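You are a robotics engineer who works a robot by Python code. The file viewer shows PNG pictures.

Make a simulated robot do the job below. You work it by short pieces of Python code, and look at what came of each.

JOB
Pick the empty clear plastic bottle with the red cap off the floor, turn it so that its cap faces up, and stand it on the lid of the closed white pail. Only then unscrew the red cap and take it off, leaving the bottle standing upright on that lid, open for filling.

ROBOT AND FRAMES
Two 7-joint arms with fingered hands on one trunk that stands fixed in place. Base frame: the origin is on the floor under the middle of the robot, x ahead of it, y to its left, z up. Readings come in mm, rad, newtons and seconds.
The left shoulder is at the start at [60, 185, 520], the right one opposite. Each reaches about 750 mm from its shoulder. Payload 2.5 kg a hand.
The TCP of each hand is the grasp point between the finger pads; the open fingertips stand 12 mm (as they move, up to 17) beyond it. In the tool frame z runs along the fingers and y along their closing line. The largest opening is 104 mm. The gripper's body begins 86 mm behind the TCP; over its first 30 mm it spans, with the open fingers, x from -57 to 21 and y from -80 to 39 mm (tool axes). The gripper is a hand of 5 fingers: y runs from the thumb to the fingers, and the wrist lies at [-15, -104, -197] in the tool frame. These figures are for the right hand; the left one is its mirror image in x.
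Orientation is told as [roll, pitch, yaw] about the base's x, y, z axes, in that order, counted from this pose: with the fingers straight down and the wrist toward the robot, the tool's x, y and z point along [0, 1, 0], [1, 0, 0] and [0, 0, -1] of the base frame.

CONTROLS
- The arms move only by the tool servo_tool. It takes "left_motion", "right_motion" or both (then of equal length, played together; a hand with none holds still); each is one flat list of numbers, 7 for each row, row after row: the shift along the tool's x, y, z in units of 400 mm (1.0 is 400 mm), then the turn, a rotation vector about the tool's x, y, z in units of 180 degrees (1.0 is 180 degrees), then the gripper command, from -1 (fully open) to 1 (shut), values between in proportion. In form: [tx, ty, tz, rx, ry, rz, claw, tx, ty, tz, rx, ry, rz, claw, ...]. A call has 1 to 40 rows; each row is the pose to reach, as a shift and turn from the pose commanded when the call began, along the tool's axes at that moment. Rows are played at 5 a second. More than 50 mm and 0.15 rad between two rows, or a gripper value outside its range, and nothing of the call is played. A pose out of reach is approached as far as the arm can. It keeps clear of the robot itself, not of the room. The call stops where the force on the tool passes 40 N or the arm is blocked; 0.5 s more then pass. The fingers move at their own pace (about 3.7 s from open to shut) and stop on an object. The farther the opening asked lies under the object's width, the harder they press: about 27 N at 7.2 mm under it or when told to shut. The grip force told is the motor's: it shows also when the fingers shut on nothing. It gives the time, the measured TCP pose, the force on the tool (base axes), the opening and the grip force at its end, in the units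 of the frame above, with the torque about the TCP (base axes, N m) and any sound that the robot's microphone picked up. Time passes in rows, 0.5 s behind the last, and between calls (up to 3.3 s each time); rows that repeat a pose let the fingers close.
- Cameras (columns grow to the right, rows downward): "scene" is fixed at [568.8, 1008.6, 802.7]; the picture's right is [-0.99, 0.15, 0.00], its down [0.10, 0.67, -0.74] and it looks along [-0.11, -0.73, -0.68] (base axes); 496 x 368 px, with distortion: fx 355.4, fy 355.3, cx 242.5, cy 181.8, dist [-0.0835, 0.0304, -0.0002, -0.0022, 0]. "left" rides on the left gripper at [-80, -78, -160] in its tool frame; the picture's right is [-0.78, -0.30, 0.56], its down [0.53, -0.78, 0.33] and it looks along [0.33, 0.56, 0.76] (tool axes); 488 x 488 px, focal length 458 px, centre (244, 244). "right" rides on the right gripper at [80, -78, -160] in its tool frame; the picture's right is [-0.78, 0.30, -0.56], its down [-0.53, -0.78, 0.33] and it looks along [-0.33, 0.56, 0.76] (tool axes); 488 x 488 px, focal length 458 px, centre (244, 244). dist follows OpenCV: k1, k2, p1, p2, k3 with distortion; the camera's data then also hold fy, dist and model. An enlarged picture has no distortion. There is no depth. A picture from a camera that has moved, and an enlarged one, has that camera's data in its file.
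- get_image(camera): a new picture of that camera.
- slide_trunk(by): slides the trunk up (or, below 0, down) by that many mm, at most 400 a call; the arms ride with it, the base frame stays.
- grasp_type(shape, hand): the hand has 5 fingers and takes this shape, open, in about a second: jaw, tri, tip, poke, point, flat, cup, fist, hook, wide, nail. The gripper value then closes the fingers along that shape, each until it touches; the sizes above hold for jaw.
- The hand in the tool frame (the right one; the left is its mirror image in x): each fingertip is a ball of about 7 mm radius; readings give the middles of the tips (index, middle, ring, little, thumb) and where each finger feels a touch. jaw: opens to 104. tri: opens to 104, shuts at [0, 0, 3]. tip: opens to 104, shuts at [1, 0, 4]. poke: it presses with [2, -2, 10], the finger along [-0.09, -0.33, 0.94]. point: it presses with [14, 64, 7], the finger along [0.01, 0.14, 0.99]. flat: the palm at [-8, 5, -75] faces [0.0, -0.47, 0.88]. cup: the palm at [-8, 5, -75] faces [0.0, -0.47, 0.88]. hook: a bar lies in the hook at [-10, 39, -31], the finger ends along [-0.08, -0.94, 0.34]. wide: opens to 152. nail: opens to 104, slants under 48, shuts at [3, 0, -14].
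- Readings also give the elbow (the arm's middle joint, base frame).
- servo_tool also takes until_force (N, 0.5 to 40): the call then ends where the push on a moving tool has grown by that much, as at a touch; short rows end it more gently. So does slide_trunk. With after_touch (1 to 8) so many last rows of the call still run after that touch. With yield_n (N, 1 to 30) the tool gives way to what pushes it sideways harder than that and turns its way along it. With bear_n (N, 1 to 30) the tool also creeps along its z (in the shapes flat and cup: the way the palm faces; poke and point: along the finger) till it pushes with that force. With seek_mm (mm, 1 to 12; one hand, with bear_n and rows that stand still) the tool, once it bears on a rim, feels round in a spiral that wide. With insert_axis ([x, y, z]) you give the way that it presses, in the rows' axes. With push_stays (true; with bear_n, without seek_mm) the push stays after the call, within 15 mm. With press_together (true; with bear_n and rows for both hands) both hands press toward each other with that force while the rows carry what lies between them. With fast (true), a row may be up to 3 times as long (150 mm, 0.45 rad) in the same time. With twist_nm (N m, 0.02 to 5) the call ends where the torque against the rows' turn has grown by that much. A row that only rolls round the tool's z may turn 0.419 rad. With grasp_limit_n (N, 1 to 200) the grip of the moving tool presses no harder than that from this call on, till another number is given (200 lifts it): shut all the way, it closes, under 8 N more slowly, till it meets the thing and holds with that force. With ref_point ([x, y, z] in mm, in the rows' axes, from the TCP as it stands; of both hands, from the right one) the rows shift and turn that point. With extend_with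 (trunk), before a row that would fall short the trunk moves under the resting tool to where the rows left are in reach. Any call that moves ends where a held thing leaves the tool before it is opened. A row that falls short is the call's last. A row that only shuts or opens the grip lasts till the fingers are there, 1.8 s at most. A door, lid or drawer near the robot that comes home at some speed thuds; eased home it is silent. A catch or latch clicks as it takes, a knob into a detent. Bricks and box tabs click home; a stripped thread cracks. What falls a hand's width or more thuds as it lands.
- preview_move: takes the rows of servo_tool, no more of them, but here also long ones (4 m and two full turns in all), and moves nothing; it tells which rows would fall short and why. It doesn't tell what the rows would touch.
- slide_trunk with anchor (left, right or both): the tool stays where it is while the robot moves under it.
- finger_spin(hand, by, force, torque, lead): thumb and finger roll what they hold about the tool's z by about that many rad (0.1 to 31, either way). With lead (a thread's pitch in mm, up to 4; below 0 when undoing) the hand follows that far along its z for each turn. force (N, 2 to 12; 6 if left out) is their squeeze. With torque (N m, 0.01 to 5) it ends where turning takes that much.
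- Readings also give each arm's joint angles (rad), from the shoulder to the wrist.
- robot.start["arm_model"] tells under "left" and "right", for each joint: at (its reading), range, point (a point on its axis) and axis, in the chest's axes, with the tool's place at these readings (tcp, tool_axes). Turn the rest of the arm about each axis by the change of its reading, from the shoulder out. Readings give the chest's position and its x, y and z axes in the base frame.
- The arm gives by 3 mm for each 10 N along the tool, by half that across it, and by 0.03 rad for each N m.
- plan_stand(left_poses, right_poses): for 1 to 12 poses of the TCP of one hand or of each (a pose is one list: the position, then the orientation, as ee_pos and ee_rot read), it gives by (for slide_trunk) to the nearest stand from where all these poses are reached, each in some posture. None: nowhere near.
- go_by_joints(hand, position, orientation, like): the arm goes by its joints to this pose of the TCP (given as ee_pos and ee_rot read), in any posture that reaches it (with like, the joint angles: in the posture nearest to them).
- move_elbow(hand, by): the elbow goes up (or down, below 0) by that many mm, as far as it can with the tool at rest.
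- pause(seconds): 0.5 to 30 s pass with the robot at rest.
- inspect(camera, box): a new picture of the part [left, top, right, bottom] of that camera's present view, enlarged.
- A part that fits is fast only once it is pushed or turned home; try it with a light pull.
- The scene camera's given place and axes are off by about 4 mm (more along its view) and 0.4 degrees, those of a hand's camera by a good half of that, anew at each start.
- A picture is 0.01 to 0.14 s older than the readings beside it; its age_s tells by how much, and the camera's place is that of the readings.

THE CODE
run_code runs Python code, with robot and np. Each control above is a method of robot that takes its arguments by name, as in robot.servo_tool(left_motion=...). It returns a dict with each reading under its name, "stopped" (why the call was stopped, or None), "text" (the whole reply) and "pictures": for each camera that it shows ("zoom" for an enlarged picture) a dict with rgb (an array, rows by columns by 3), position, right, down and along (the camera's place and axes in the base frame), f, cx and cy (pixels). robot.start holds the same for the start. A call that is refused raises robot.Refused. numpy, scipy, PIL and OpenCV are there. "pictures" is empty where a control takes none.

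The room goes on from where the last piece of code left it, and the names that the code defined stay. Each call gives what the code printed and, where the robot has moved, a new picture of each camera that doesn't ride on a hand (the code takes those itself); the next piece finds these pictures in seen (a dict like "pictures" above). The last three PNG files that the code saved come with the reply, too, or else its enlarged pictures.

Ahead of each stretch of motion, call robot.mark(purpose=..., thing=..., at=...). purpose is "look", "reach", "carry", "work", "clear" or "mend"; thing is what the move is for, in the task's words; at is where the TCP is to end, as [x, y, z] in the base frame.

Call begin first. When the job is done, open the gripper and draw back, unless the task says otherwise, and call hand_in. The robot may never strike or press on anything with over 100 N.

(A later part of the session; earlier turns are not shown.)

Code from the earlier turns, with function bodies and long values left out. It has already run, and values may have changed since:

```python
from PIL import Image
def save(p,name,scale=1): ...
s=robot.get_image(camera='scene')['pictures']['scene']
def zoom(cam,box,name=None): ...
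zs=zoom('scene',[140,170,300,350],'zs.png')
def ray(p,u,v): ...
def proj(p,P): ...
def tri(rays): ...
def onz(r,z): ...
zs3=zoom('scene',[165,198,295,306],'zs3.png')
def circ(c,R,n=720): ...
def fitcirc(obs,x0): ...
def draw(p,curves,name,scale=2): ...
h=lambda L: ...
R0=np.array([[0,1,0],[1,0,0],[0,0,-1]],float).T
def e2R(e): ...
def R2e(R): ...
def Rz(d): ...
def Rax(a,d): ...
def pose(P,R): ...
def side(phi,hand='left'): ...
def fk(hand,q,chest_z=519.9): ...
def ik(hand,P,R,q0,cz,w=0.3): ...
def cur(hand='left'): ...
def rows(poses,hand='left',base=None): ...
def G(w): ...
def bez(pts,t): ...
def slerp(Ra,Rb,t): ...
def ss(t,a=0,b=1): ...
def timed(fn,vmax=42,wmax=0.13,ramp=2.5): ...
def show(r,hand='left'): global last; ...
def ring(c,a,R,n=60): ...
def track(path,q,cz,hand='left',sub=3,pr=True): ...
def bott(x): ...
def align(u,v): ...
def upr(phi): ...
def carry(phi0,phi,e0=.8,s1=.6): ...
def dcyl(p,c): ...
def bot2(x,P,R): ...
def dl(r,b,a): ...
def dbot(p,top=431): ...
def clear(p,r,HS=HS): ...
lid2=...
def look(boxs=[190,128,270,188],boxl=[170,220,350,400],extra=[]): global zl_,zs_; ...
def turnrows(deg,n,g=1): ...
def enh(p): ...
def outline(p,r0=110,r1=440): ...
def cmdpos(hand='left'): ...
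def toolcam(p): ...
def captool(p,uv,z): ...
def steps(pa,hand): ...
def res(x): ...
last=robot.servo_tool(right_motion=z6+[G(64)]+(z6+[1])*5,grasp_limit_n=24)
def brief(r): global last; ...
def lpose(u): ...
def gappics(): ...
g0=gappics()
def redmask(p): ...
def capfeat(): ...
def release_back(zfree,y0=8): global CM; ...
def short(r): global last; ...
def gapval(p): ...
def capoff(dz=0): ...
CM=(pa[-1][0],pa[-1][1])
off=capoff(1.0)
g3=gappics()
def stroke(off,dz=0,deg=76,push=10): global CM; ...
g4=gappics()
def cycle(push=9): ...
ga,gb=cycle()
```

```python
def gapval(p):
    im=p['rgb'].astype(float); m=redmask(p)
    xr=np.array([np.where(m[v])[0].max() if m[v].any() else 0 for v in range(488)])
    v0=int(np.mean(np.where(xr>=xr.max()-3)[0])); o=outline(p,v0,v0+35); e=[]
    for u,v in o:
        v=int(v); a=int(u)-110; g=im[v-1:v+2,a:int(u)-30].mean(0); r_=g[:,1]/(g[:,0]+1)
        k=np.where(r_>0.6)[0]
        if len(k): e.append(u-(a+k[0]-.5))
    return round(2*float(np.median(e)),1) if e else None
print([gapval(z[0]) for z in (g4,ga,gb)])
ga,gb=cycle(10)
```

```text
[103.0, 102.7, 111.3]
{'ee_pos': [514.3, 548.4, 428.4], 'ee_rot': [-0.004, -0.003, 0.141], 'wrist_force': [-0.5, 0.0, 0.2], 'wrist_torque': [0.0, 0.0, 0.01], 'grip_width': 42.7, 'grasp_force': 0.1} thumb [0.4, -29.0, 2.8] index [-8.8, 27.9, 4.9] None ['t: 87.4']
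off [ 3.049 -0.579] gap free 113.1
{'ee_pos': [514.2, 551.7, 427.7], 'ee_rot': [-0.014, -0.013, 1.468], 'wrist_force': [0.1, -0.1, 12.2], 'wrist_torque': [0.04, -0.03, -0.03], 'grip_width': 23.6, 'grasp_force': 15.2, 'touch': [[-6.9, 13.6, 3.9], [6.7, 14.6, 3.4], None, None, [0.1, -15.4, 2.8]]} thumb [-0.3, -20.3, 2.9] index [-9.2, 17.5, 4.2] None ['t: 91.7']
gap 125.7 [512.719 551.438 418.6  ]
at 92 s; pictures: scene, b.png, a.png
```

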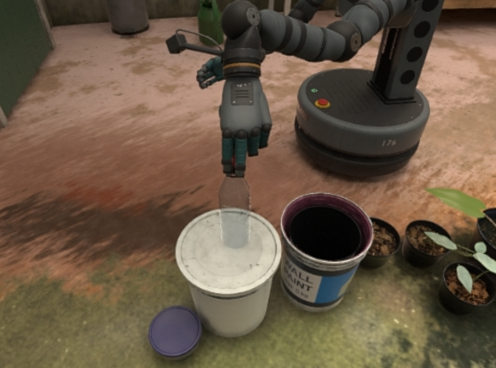

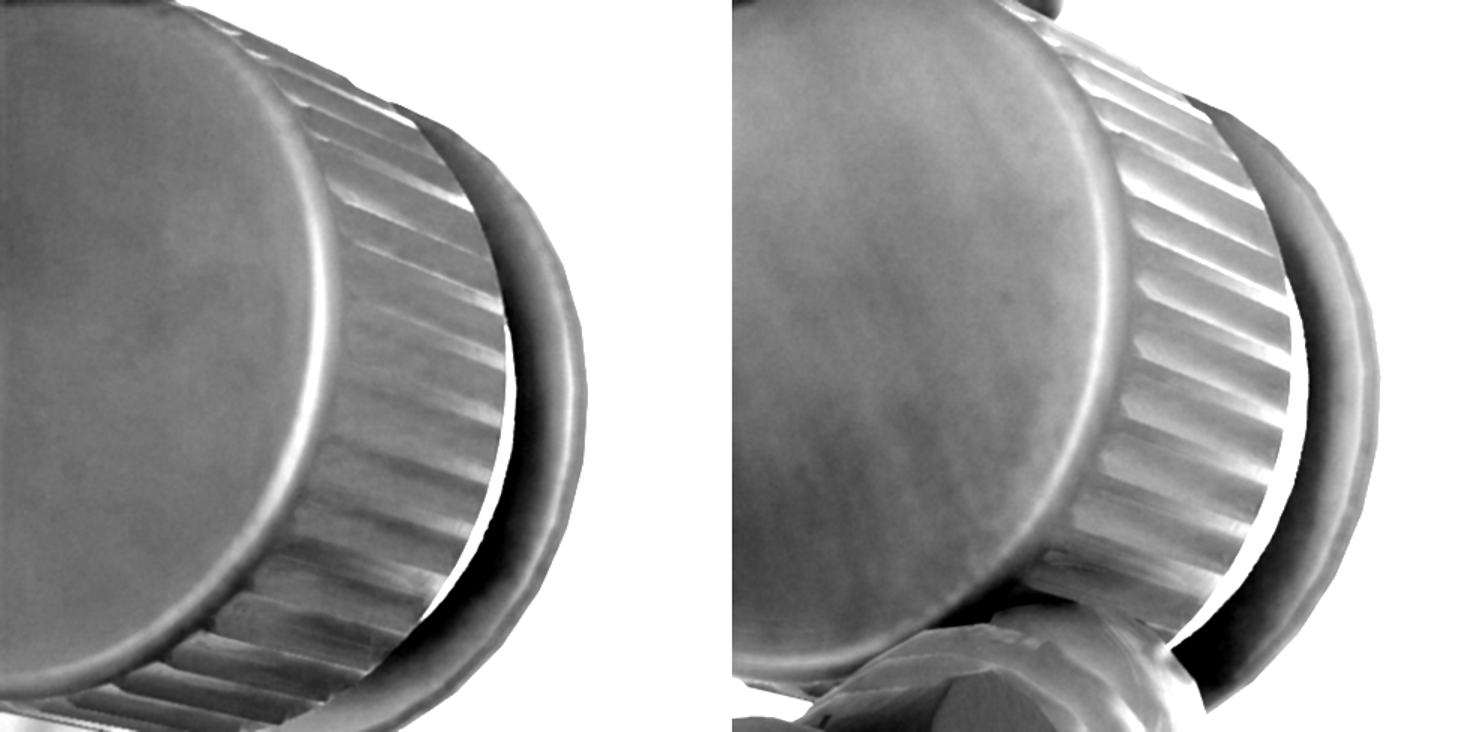

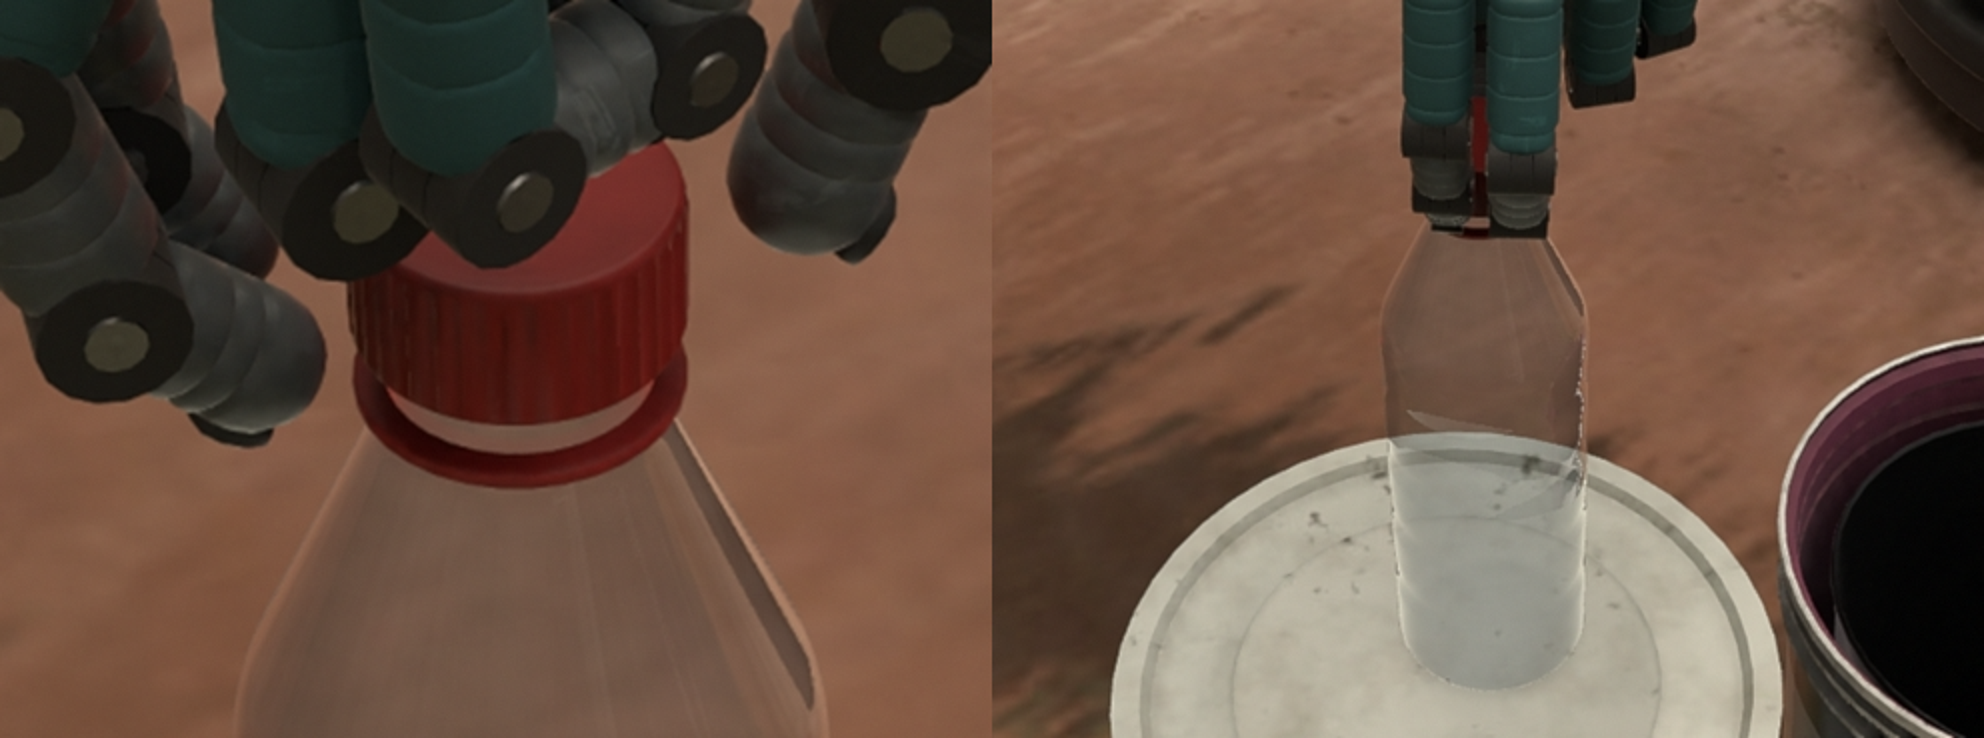

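```python
ga,gb=cycle(9.5)
```

```text
{'ee_pos': [513.1, 550.8, 429.5], 'ee_rot': [-0.002, -0.008, 0.142], 'wrist_force': [0.2, -0.3, 0.4], 'wrist_torque': [0.0, 0.04, 0.0], 'grip_width': 41.2, 'grasp_force': 0.1} thumb [0.5, -29.0, 2.5] index [-9.4, 28.6, 4.4] None ['t: 95.0']
off [1.122 0.014] gap free 109.4
{'ee_pos': [514.2, 554.1, 427.2], 'ee_rot': [-0.011, -0.009, 1.463], 'wrist_force': [1.6, 0.7, 10.1], 'wrist_torque': [0.06, 0.01, -0.04], 'grip_width': 23.1, 'grasp_force': 14.9, 'touch': [[-7.0, 14.3, 3.6], [7.4, 14.7, 2.9], None, None, [1.3, -14.1, 3.3]]} thumb [0.9, -19.0, 3.1] index [-9.2, 18.4, 3.7] None ['t: 99.1']
gap 116.3 [512.577 552.551 420.   ]
at 99 s; pictures: scene, b.png, a.png
```

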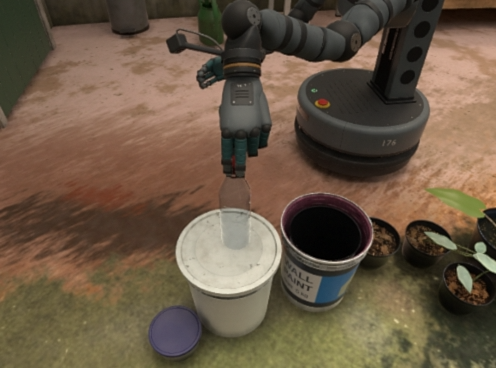

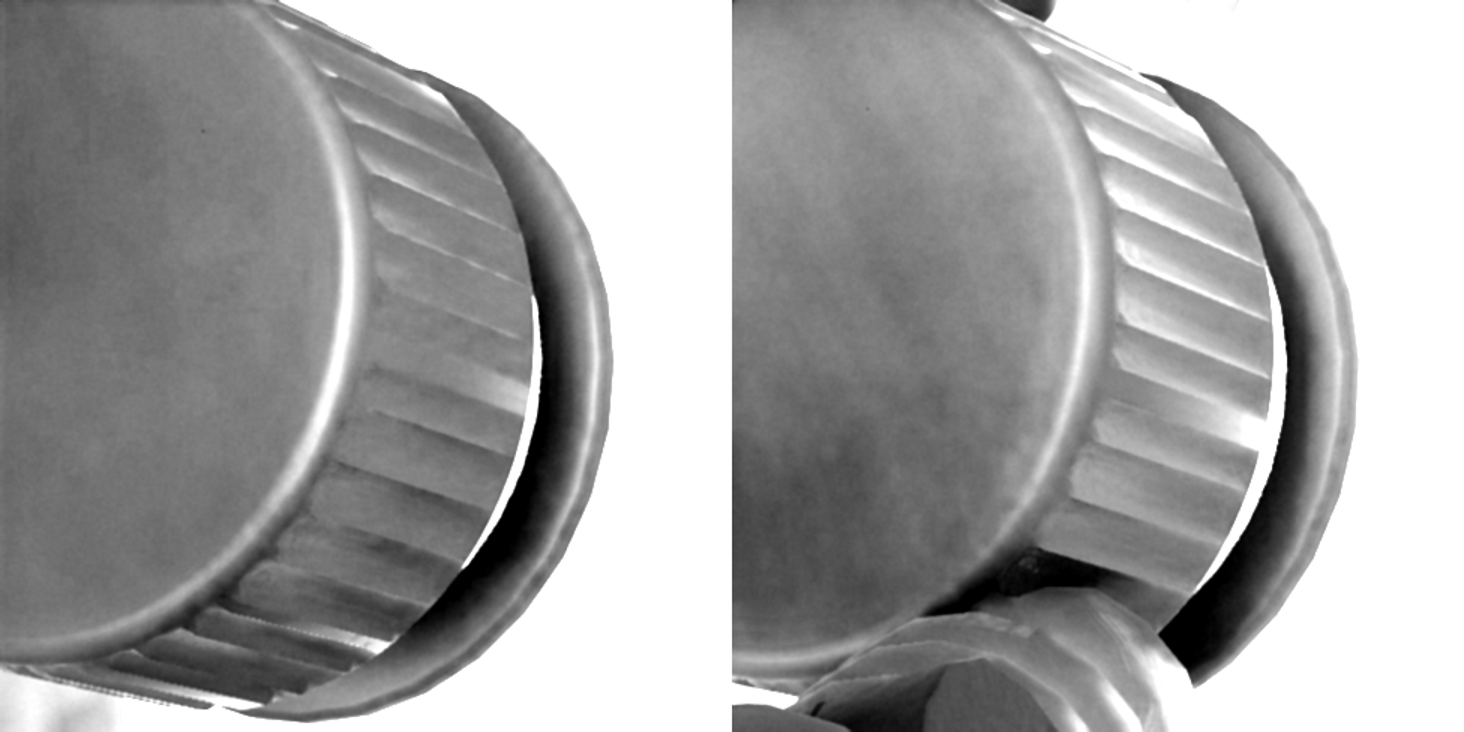

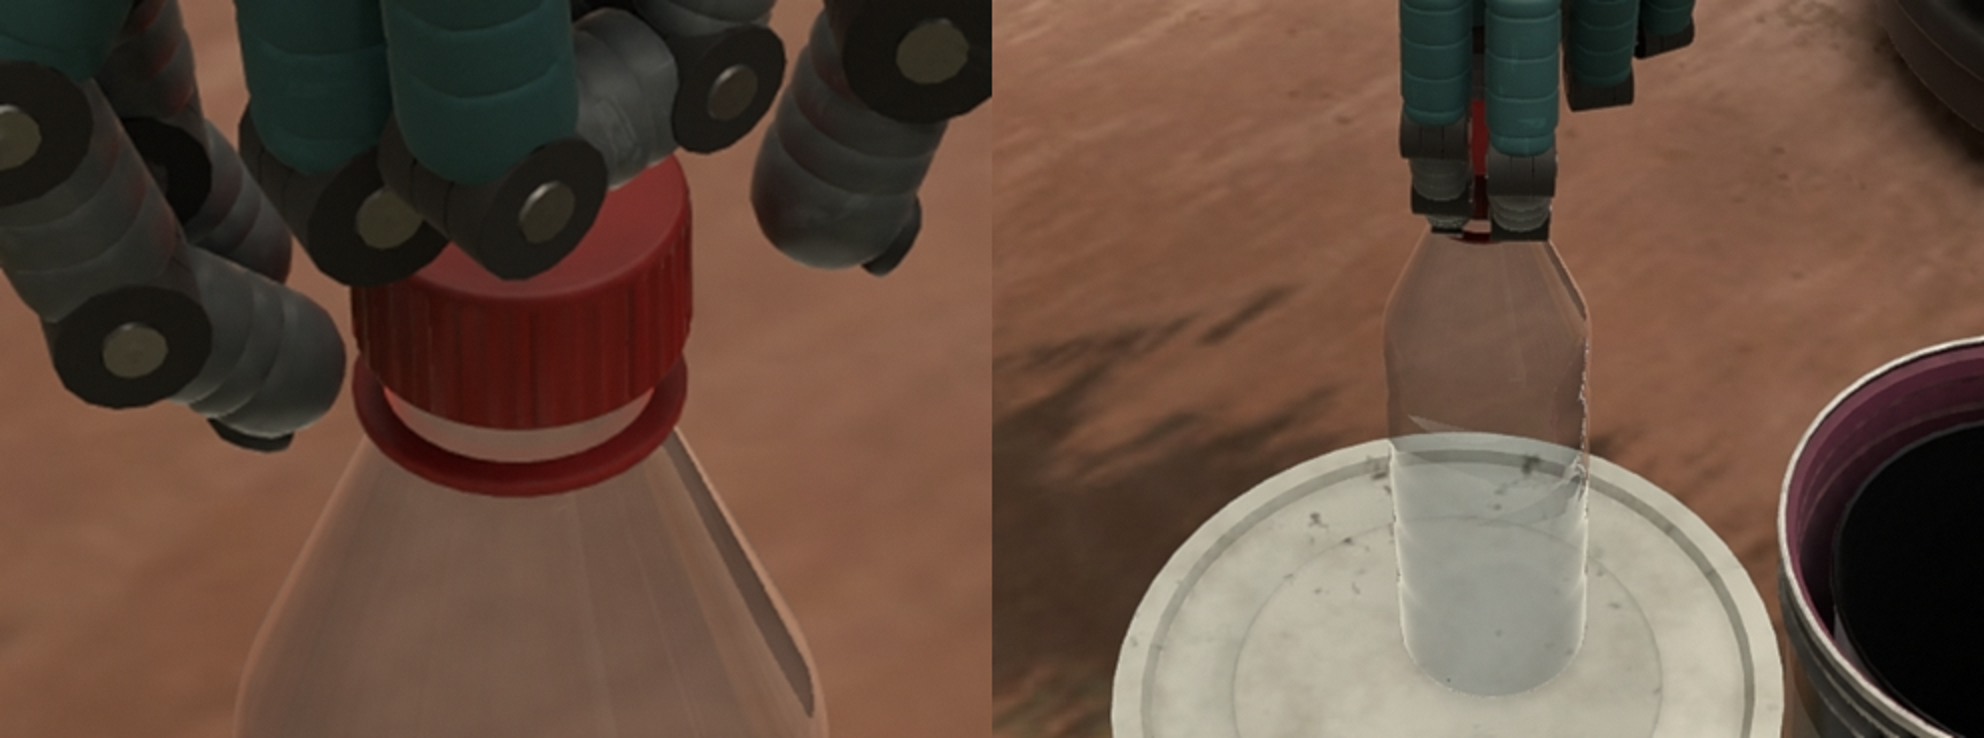

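```python
zs10=zoom('scene',[170,140,300,256])
P_,R_=CM
pa=[(P_+[0.5*min(1,d/8),1.0*min(1,d/8),d],R_,1) for d in (3,6,8,10,12,14)]
robot.mark(purpose='work',thing='red cap',at=[513.,553.,455.])
short(robot.servo_tool(left_motion=rows(pa,base=CM))); CM=(pa[-1][0],pa[-1][1])
zs11=zoom('scene',[170,140,300,256])
Image.fromarray(np.hstack([zs10['rgb'][:,130:350],zs11['rgb'][:,130:350]])).resize((1320,1107),Image.BICUBIC).save('a.png')
p,f_=capfeat(); save(p,'l.png',2)
```

```text
{'ee_pos': [512.9, 553.0, 434.8], 'ee_rot': [-0.002, 0.001, 1.463], 'wrist_force': [0.6, 1.0, -0.5], 'wrist_torque': [0.03, -0.03, -0.01], 'grip_width': 23.0, 'grasp_force': 14.9, 'touch': [[-7.7, 13.5, 4.4], [6.4, 13.8, 3.9], None, None, [0.3, -15.0, 2.5]]} thumb [0.2, -20.4, 3.2] index [-8.0, 18.0, 4.2] None ['t: 100.5']
at 100 s; pictures: scene, a.png, l.png
```

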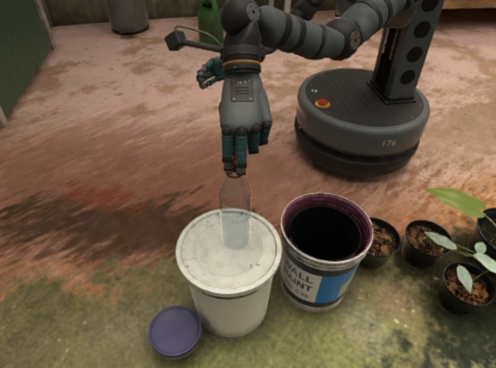

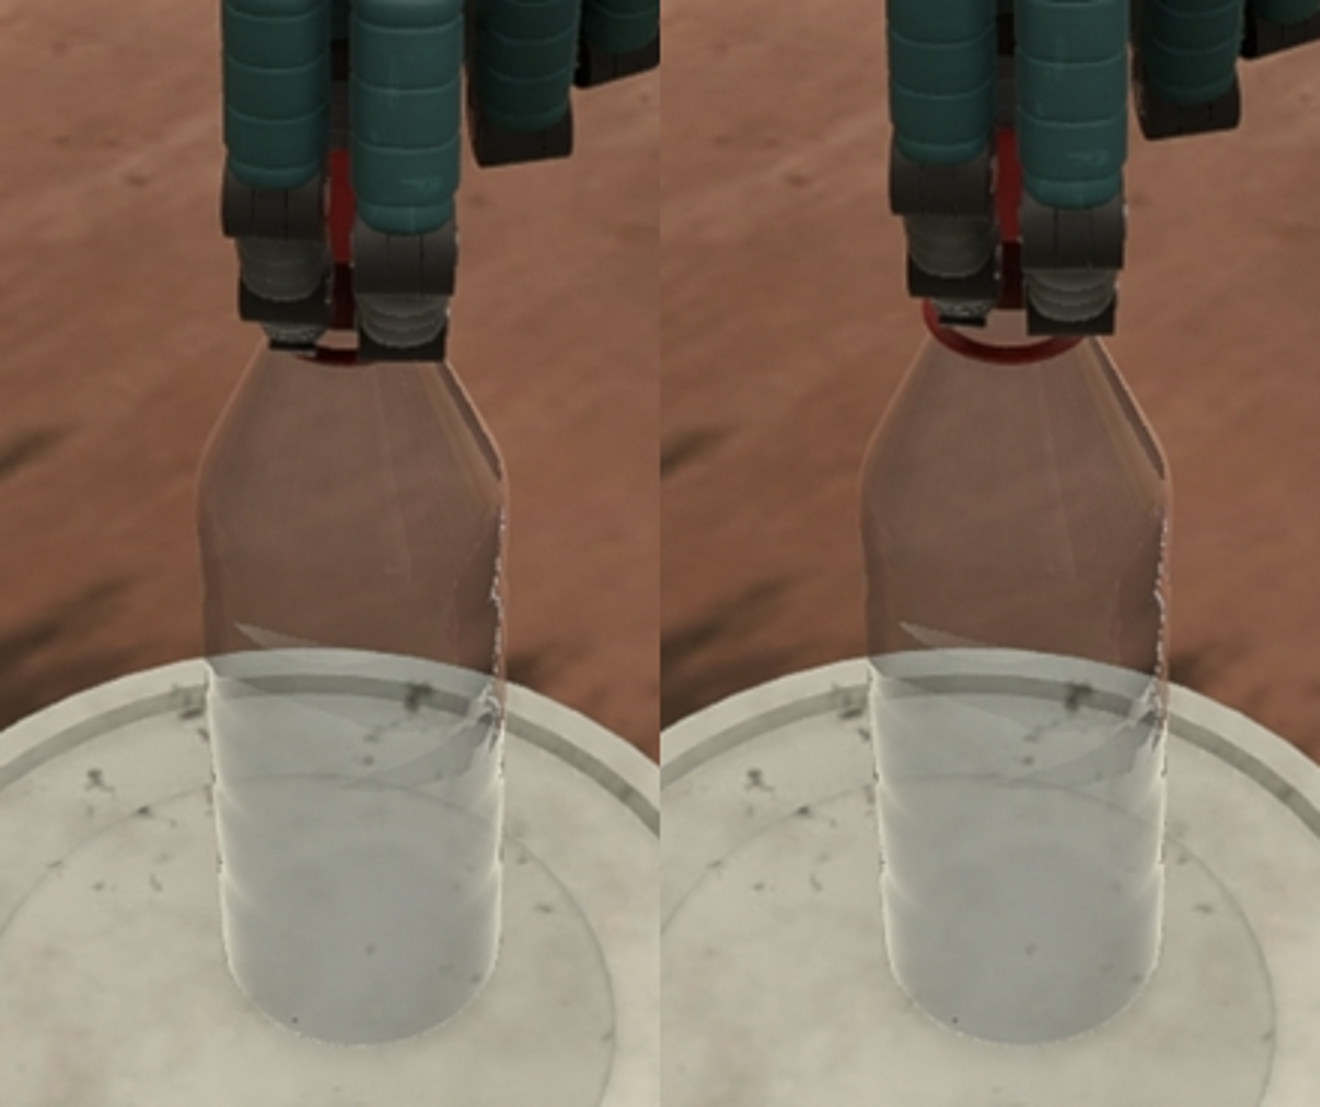

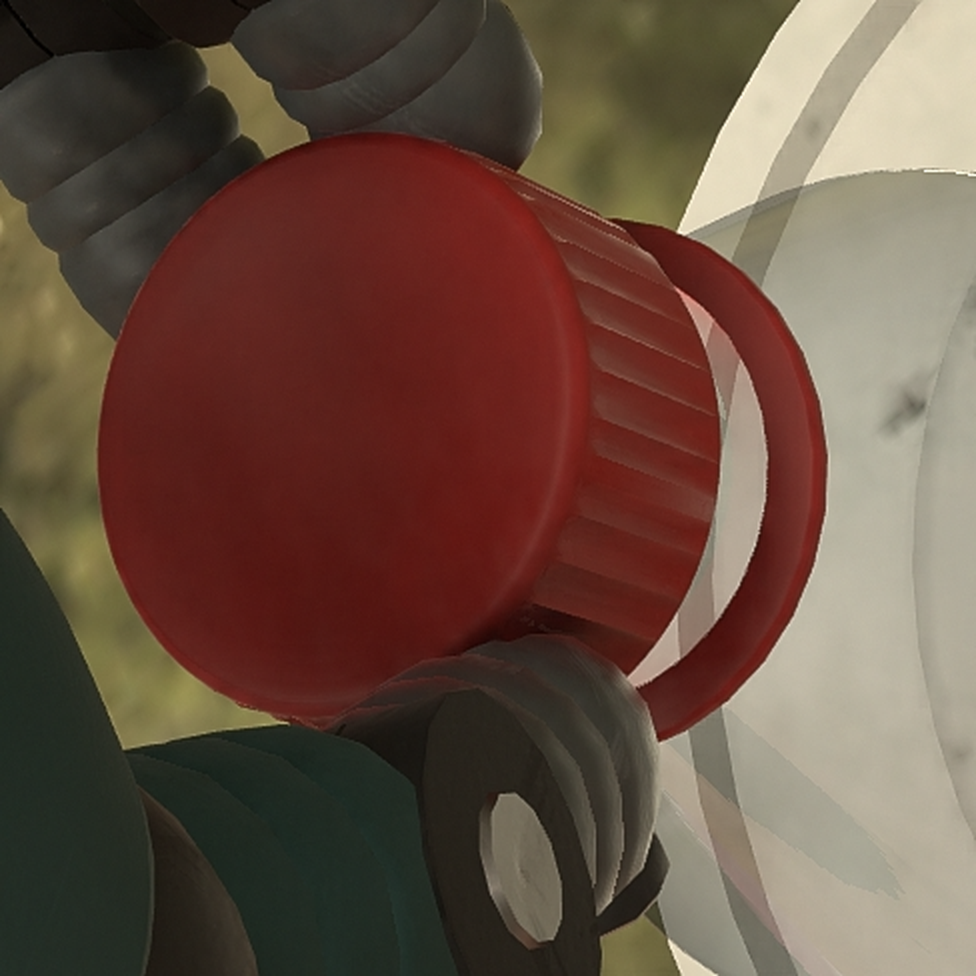

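```python
P_,R_=CM; bc=np.array([513,553.5]); Rd=Rz(47)@R0
Pd=np.r_[bc,0]+Rd@[71,3,0]; Pd[2]=300; print(Pd,np.hypot(*(Pd[:2]-lid2[:2])))
up=[(P_+[0,0,d],R_,1) for d in (3,7,11,16,22)]
A=up[-1][0]
arc=timed(lambda t:(bez([A,A+[0,0,18],np.r_[Pd[:2],490],np.r_[Pd[:2],490],np.r_[Pd[:2],440],Pd],t),slerp(R_,Rd,ss(t,0,.6)),1),vmax=26,wmax=.13,ramp=2)
pa=up+arc
HB=[((x,y,z),0) for x in (-24,0,30,58) for y in range(-60,55,8) for z in range(-129,-20,12)]+[((x,y,z),0) for x in (-18,0,18) for y in range(-40,45,8) for z in (-15,0,13)]+[((15,-70,-153),44),((15,-104,-197),46),((-80,-78,-160),25),((-50,-75,-157),15)]
full=pa+[(Pd-[0,0,d],Rd,1) for d in (30,66)]
for p,r,_ in full[4:]: print(p.round(),round(min(dbot(p+r@np.array(c),429)-rad for c,rad in HB),1))
pv=robot.preview_move(left_motion=rows(full,base=CM))['text']; print(pv)
c=min(dbot(p+r@np.array(c),429)-rad for p,r,_ in full[4:] for c,rad in HB)
if pv.startswith('every row') and c>12:
    robot.mark(purpose='carry',thing='red cap',at=[float(Pd[0]),float(Pd[1]),238.])
    short(robot.servo_tool(left_motion=rows(pa,base=CM))); CM=(pa[-1][0],pa[-1][1])
    save(zoom('scene',[160,125,350,290]),'a.png',2); save(robot.get_image(camera='left')['pictures']['left'],'l.png',2)
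```

```text
[463.12  604.116 300.   ] 75.22964140938541
[513. 554. 456.] 14.0
[510. 556. 463.] 20.9
[502. 564. 470.] 28.3
[494. 573. 475.] 33.0
[486. 581. 477.] 35.5
[479. 588. 477.] 37.9
[471. 596. 471.] 38.9
[466. 602. 449.] 34.9
[464. 603. 425.] 34.8
[463. 604. 401.] 29.3
[463. 604. 377.] 24.0
[463. 604. 353.] 18.9
[463. 604. 329.] 18.1
[463. 604. 308.] 18.1
[463. 604. 300.] 18.0
[463. 604. 270.] 18.0
[463. 604. 234.] 18.0
every row is in reach
left fingertips at the last pose, as now bent (base frame): [[483.0, 612.0, 230.0], [470.0, 624.0, 230.0], [443.0, 619.0, 299.0], [432.0, 625.0, 305.0], [450.0, 590.0, 231.0]]
{'ee_pos': [464.7, 602.9, 301.2], 'ee_rot': [-0.002, 0.0, 0.827], 'wrist_force': [-0.6, -0.1, 0.3], 'wrist_torque': [-0.01, 0.0, 0.01], 'grip_width': 22.2, 'grasp_force': 14.6, 'touch': [[-6.4, 14.6, 4.0], [7.1, 14.8, 4.0], None, None, [1.5, -15.3, 3.4]]} thumb [0.2, -20.7, 2.9] index [-7.4, 18.0, 4.4] None ['t: 105.3']
at 105 s; pictures: scene, a.png, l.png
```

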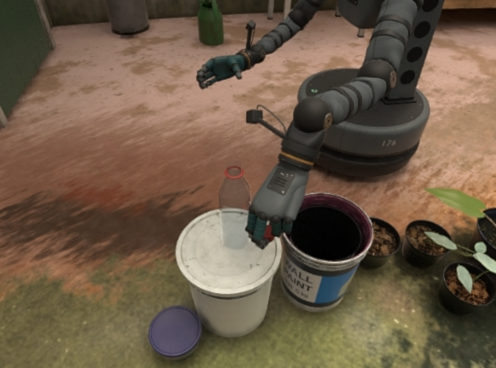

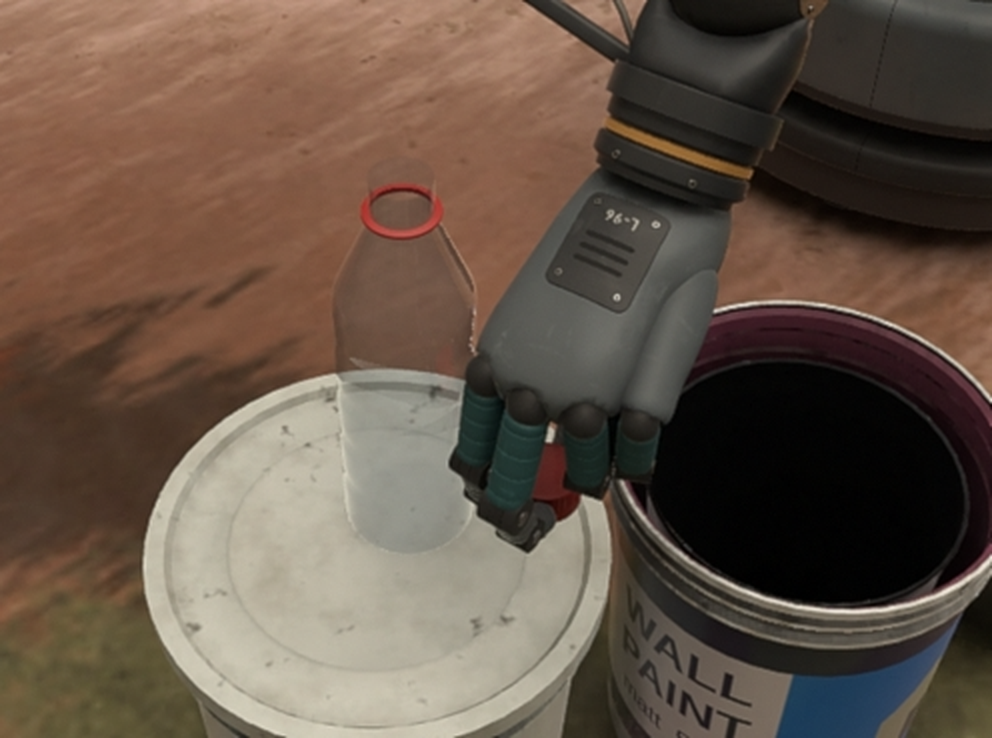

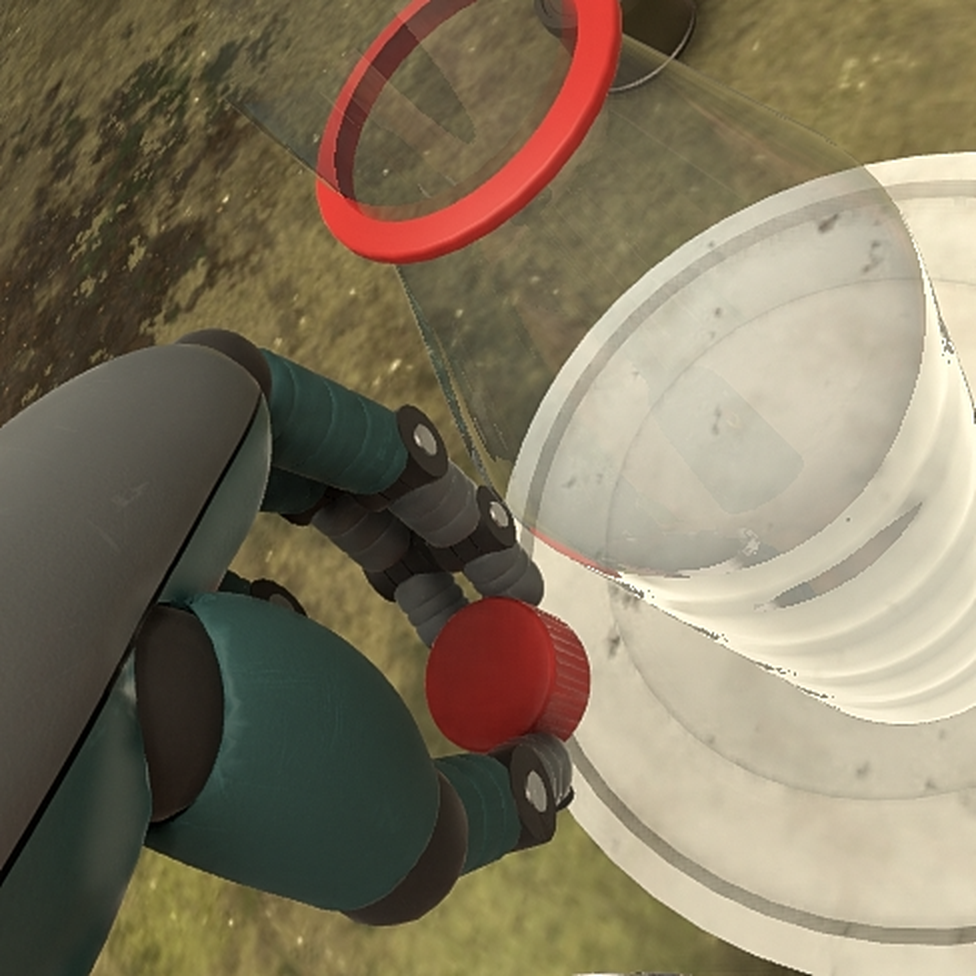

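```python
P_,R_=CM
pa=[(np.r_[P_[:2],z],R_,1) for z in (288,270,256,248)]
short(robot.servo_tool(left_motion=rows(pa,base=CM))); CM=(pa[-1][0],pa[-1][1])
if last['stopped'] is None and abs(last['left_wrist_force'][2])<2.5:
    pa=[(np.r_[P_[:2],z],R_,1) for z in (245,242,240,238,236,234,232,230)]
    short(robot.servo_tool(left_motion=rows(pa,base=CM),until_force=2))
save(zoom('scene',[160,145,350,290]),'a.png',2); save(robot.get_image(camera='left')['pictures']['left'],'l.png',2)
```

```text
{'ee_pos': [463.2, 604.4, 247.5], 'ee_rot': [-0.002, 0.0, 0.827], 'wrist_force': [-0.2, 0.5, 0.4], 'wrist_torque': [0.0, -0.02, 0.01], 'grip_width': 22.2, 'grasp_force': 14.8, 'touch': [[-7.0, 14.2, 4.2], [6.6, 15.6, 4.0], None, None, [-0.6, -15.0, 3.6]]} thumb [0.1, -19.0, 2.9] index [-8.9, 17.4, 4.5] None ['t: 106.6']
{'ee_pos': [464.3, 605.4, 240.5], 'ee_rot': [-0.002, 0.0, 0.827], 'wrist_force': [0.6, -1.2, 1.3], 'wrist_torque': [0.0, 0.02, 0.0], 'grip_width': 22.0, 'grasp_force': 14.8, 'touch': [[-7.0, 15.0, 4.4], [6.6, 15.1, 4.0], None, None, [-0.1, -14.8, 2.9]]} thumb [0.1, -19.0, 2.9] index [-8.9, 17.4, 4.5] stopped in row 5 (left hand): the force on the tool changed by as much as was asked; the commanded pose now lies on the row's line, as far along as the tool got ['t: 108.0', "stopped in row 5 (left hand): the force on the tool changed by as much as was asked; the commanded pose now lies on the row's line, as far along as the tool got"]
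at 108 s; pictures: scene, a.png, l.png
```

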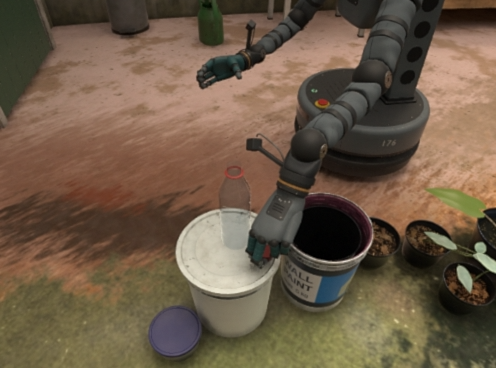

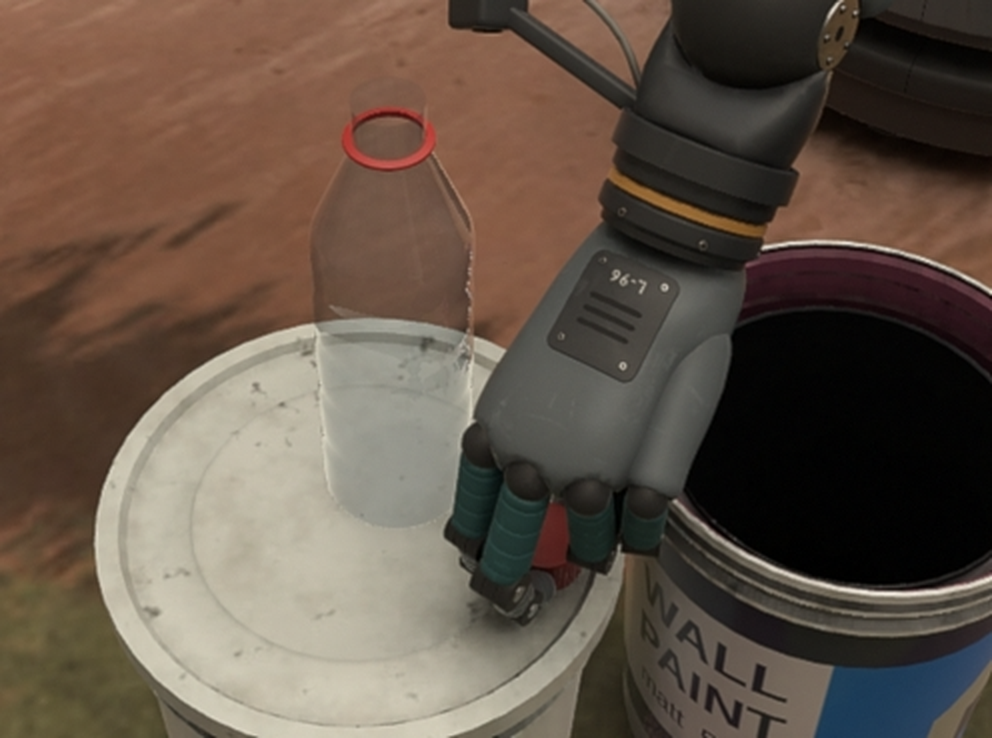

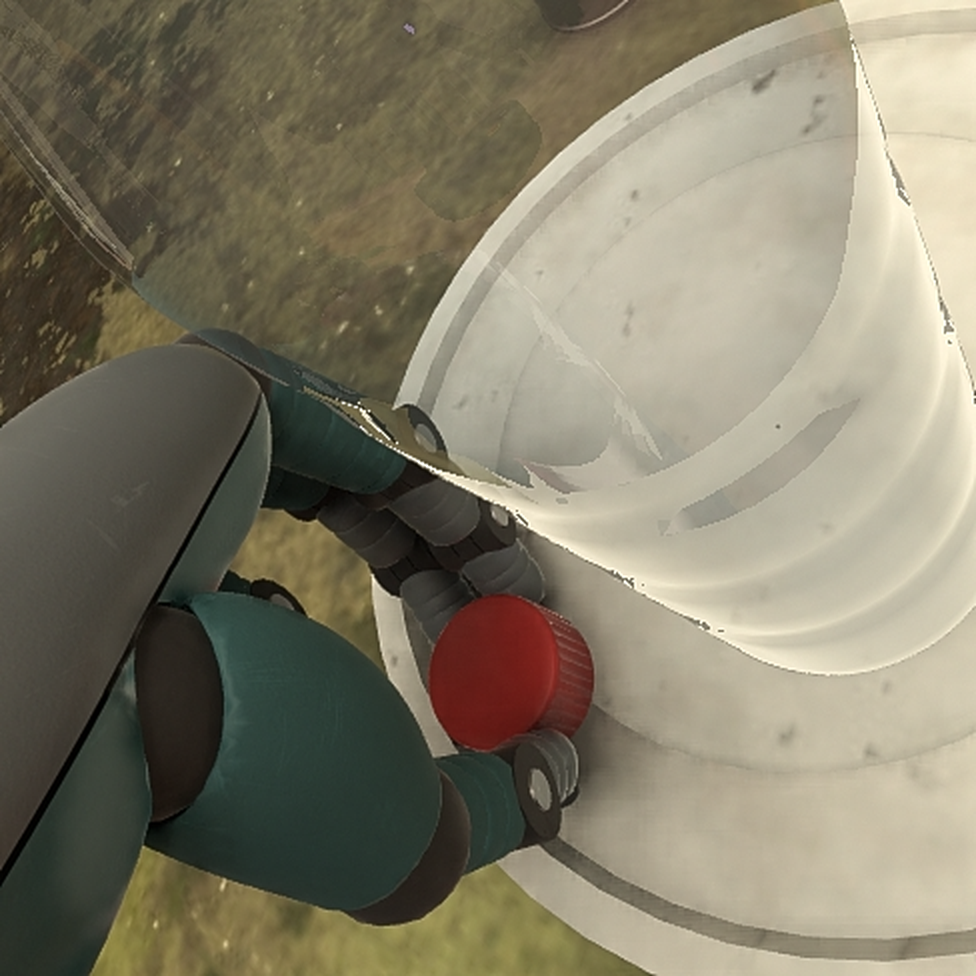

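```python
P,R=cur(); Pf=np.array([385,535,470.])
pa=[(P+[0,0,.5],R,G(44)),(P+[0,0,.5],R,G(44)),(P+[0,0,.5],R,G(44)),(P+[0,0,1],R,G(44)),(P+[0,0,4],R,G(44)),(P+[0,0,12],R,G(44))]
A=pa[-1][0]
pa+=timed(lambda t:(bez([A,A+[0,0,90],Pf+[15,25,-60],Pf],t),R,G(44+60*ss(t,.1,.9))),vmax=28,ramp=2)
pa[0]=(P,R,G(44))
c=min(dbot(p+r@np.array(c),429)-rad for p,r,_ in pa for c,rad in HB); pv=robot.preview_move(left_motion=rows(pa))['text']; print(c,pv.split('\n')[0])
if pv.startswith('every row') and c>12:
    robot.mark(purpose='clear',thing='red cap',at=[float(v) for v in Pf])
    short(robot.servo_tool(left_motion=rows(pa)))
    save(zoom('scene',[160,145,350,290]),'a.png',2); save(robot.get_image(camera='left')['pictures']['left'],'l.png',2)
    s2=robot.get_image(camera='scene')['pictures']['scene']
    Image.fromarray(np.hstack([s['rgb'],s2['rgb']])).resize((1984,736),Image.BICUBIC).save('b.png')
```

```text
18.03720404208739 every row is in reach
{'ee_pos': [383.8, 534.8, 469.8], 'ee_rot': [-0.002, -0.004, 0.818], 'wrist_force': [-0.2, -0.3, 0.2], 'wrist_torque': [-0.04, 0.0, -0.01], 'grip_width': 98.3, 'grasp_force': 0.1} thumb [-0.1, -59.9, 1.7] index [-8.1, 56.8, 3.3] None ['t: 112.9']
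at 113 s; pictures: scene, a.png, l.png, b.png
```

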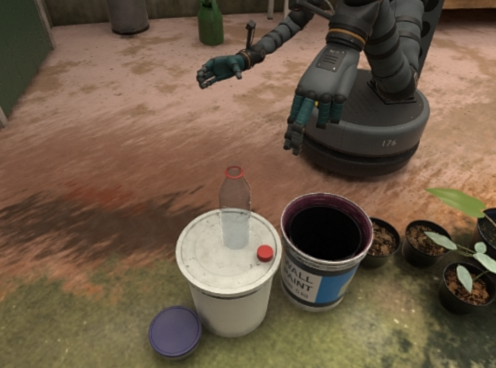

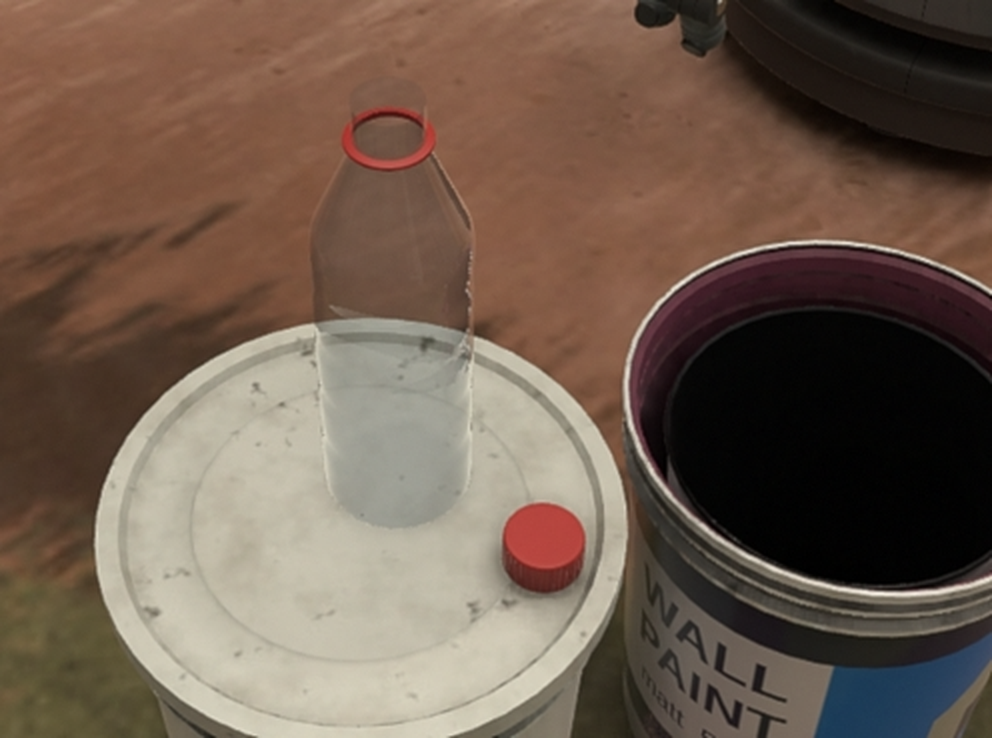

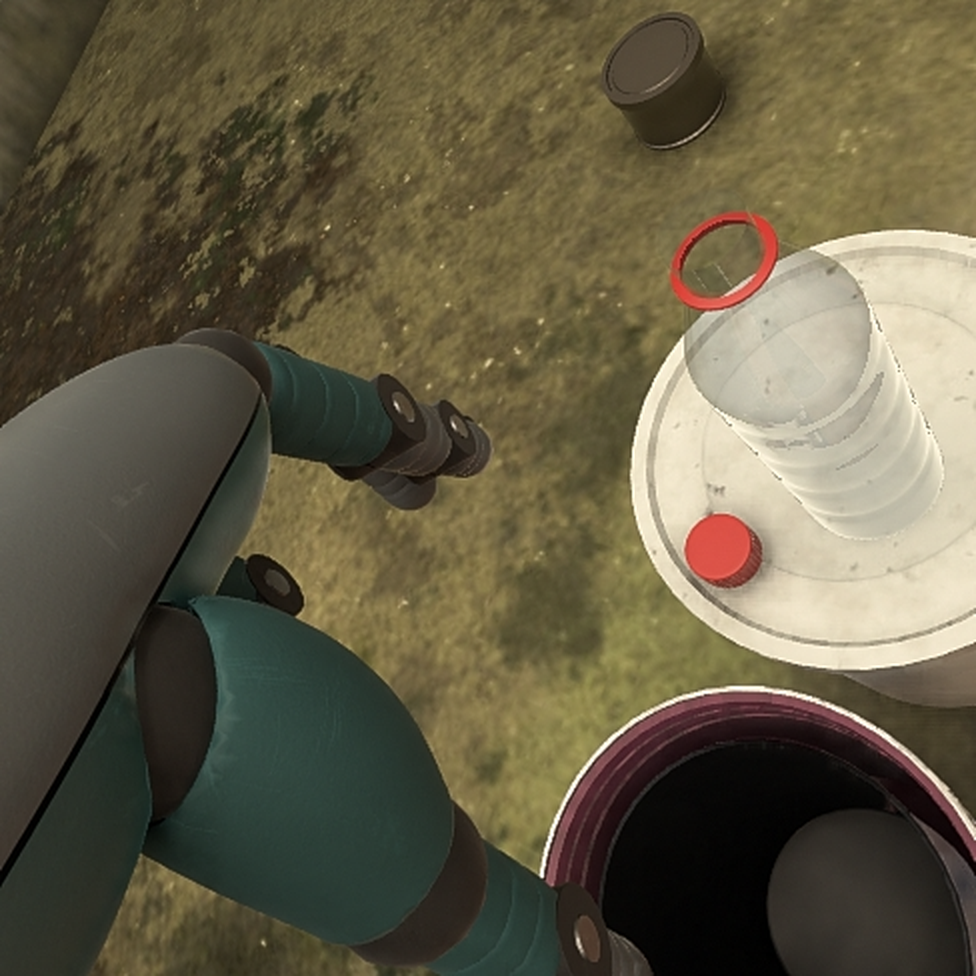

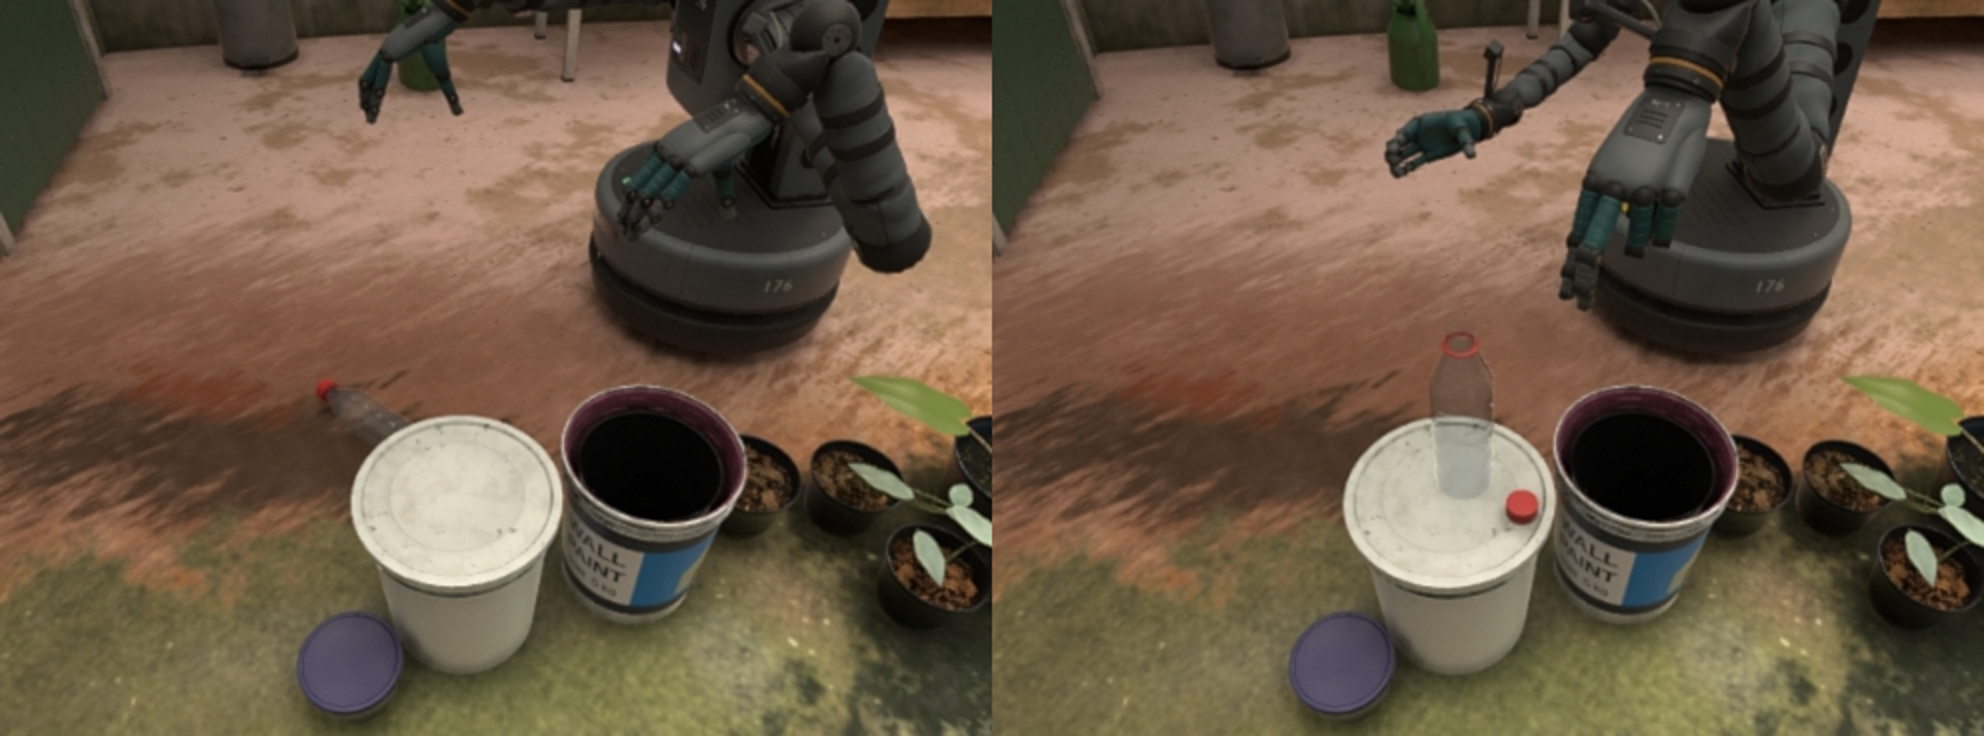

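```python
a1=zoom('scene',[165,198,295,306]); a2=zoom('scene',[140,170,300,350])
Image.fromarray(np.vstack([np.hstack([zs3['rgb'],a1['rgb']]),np.hstack([zs['rgb'],a2['rgb']])])).resize((1488,1107),Image.BICUBIC).save('a.png')
```

```text
at 113 s; pictures: a.png
```

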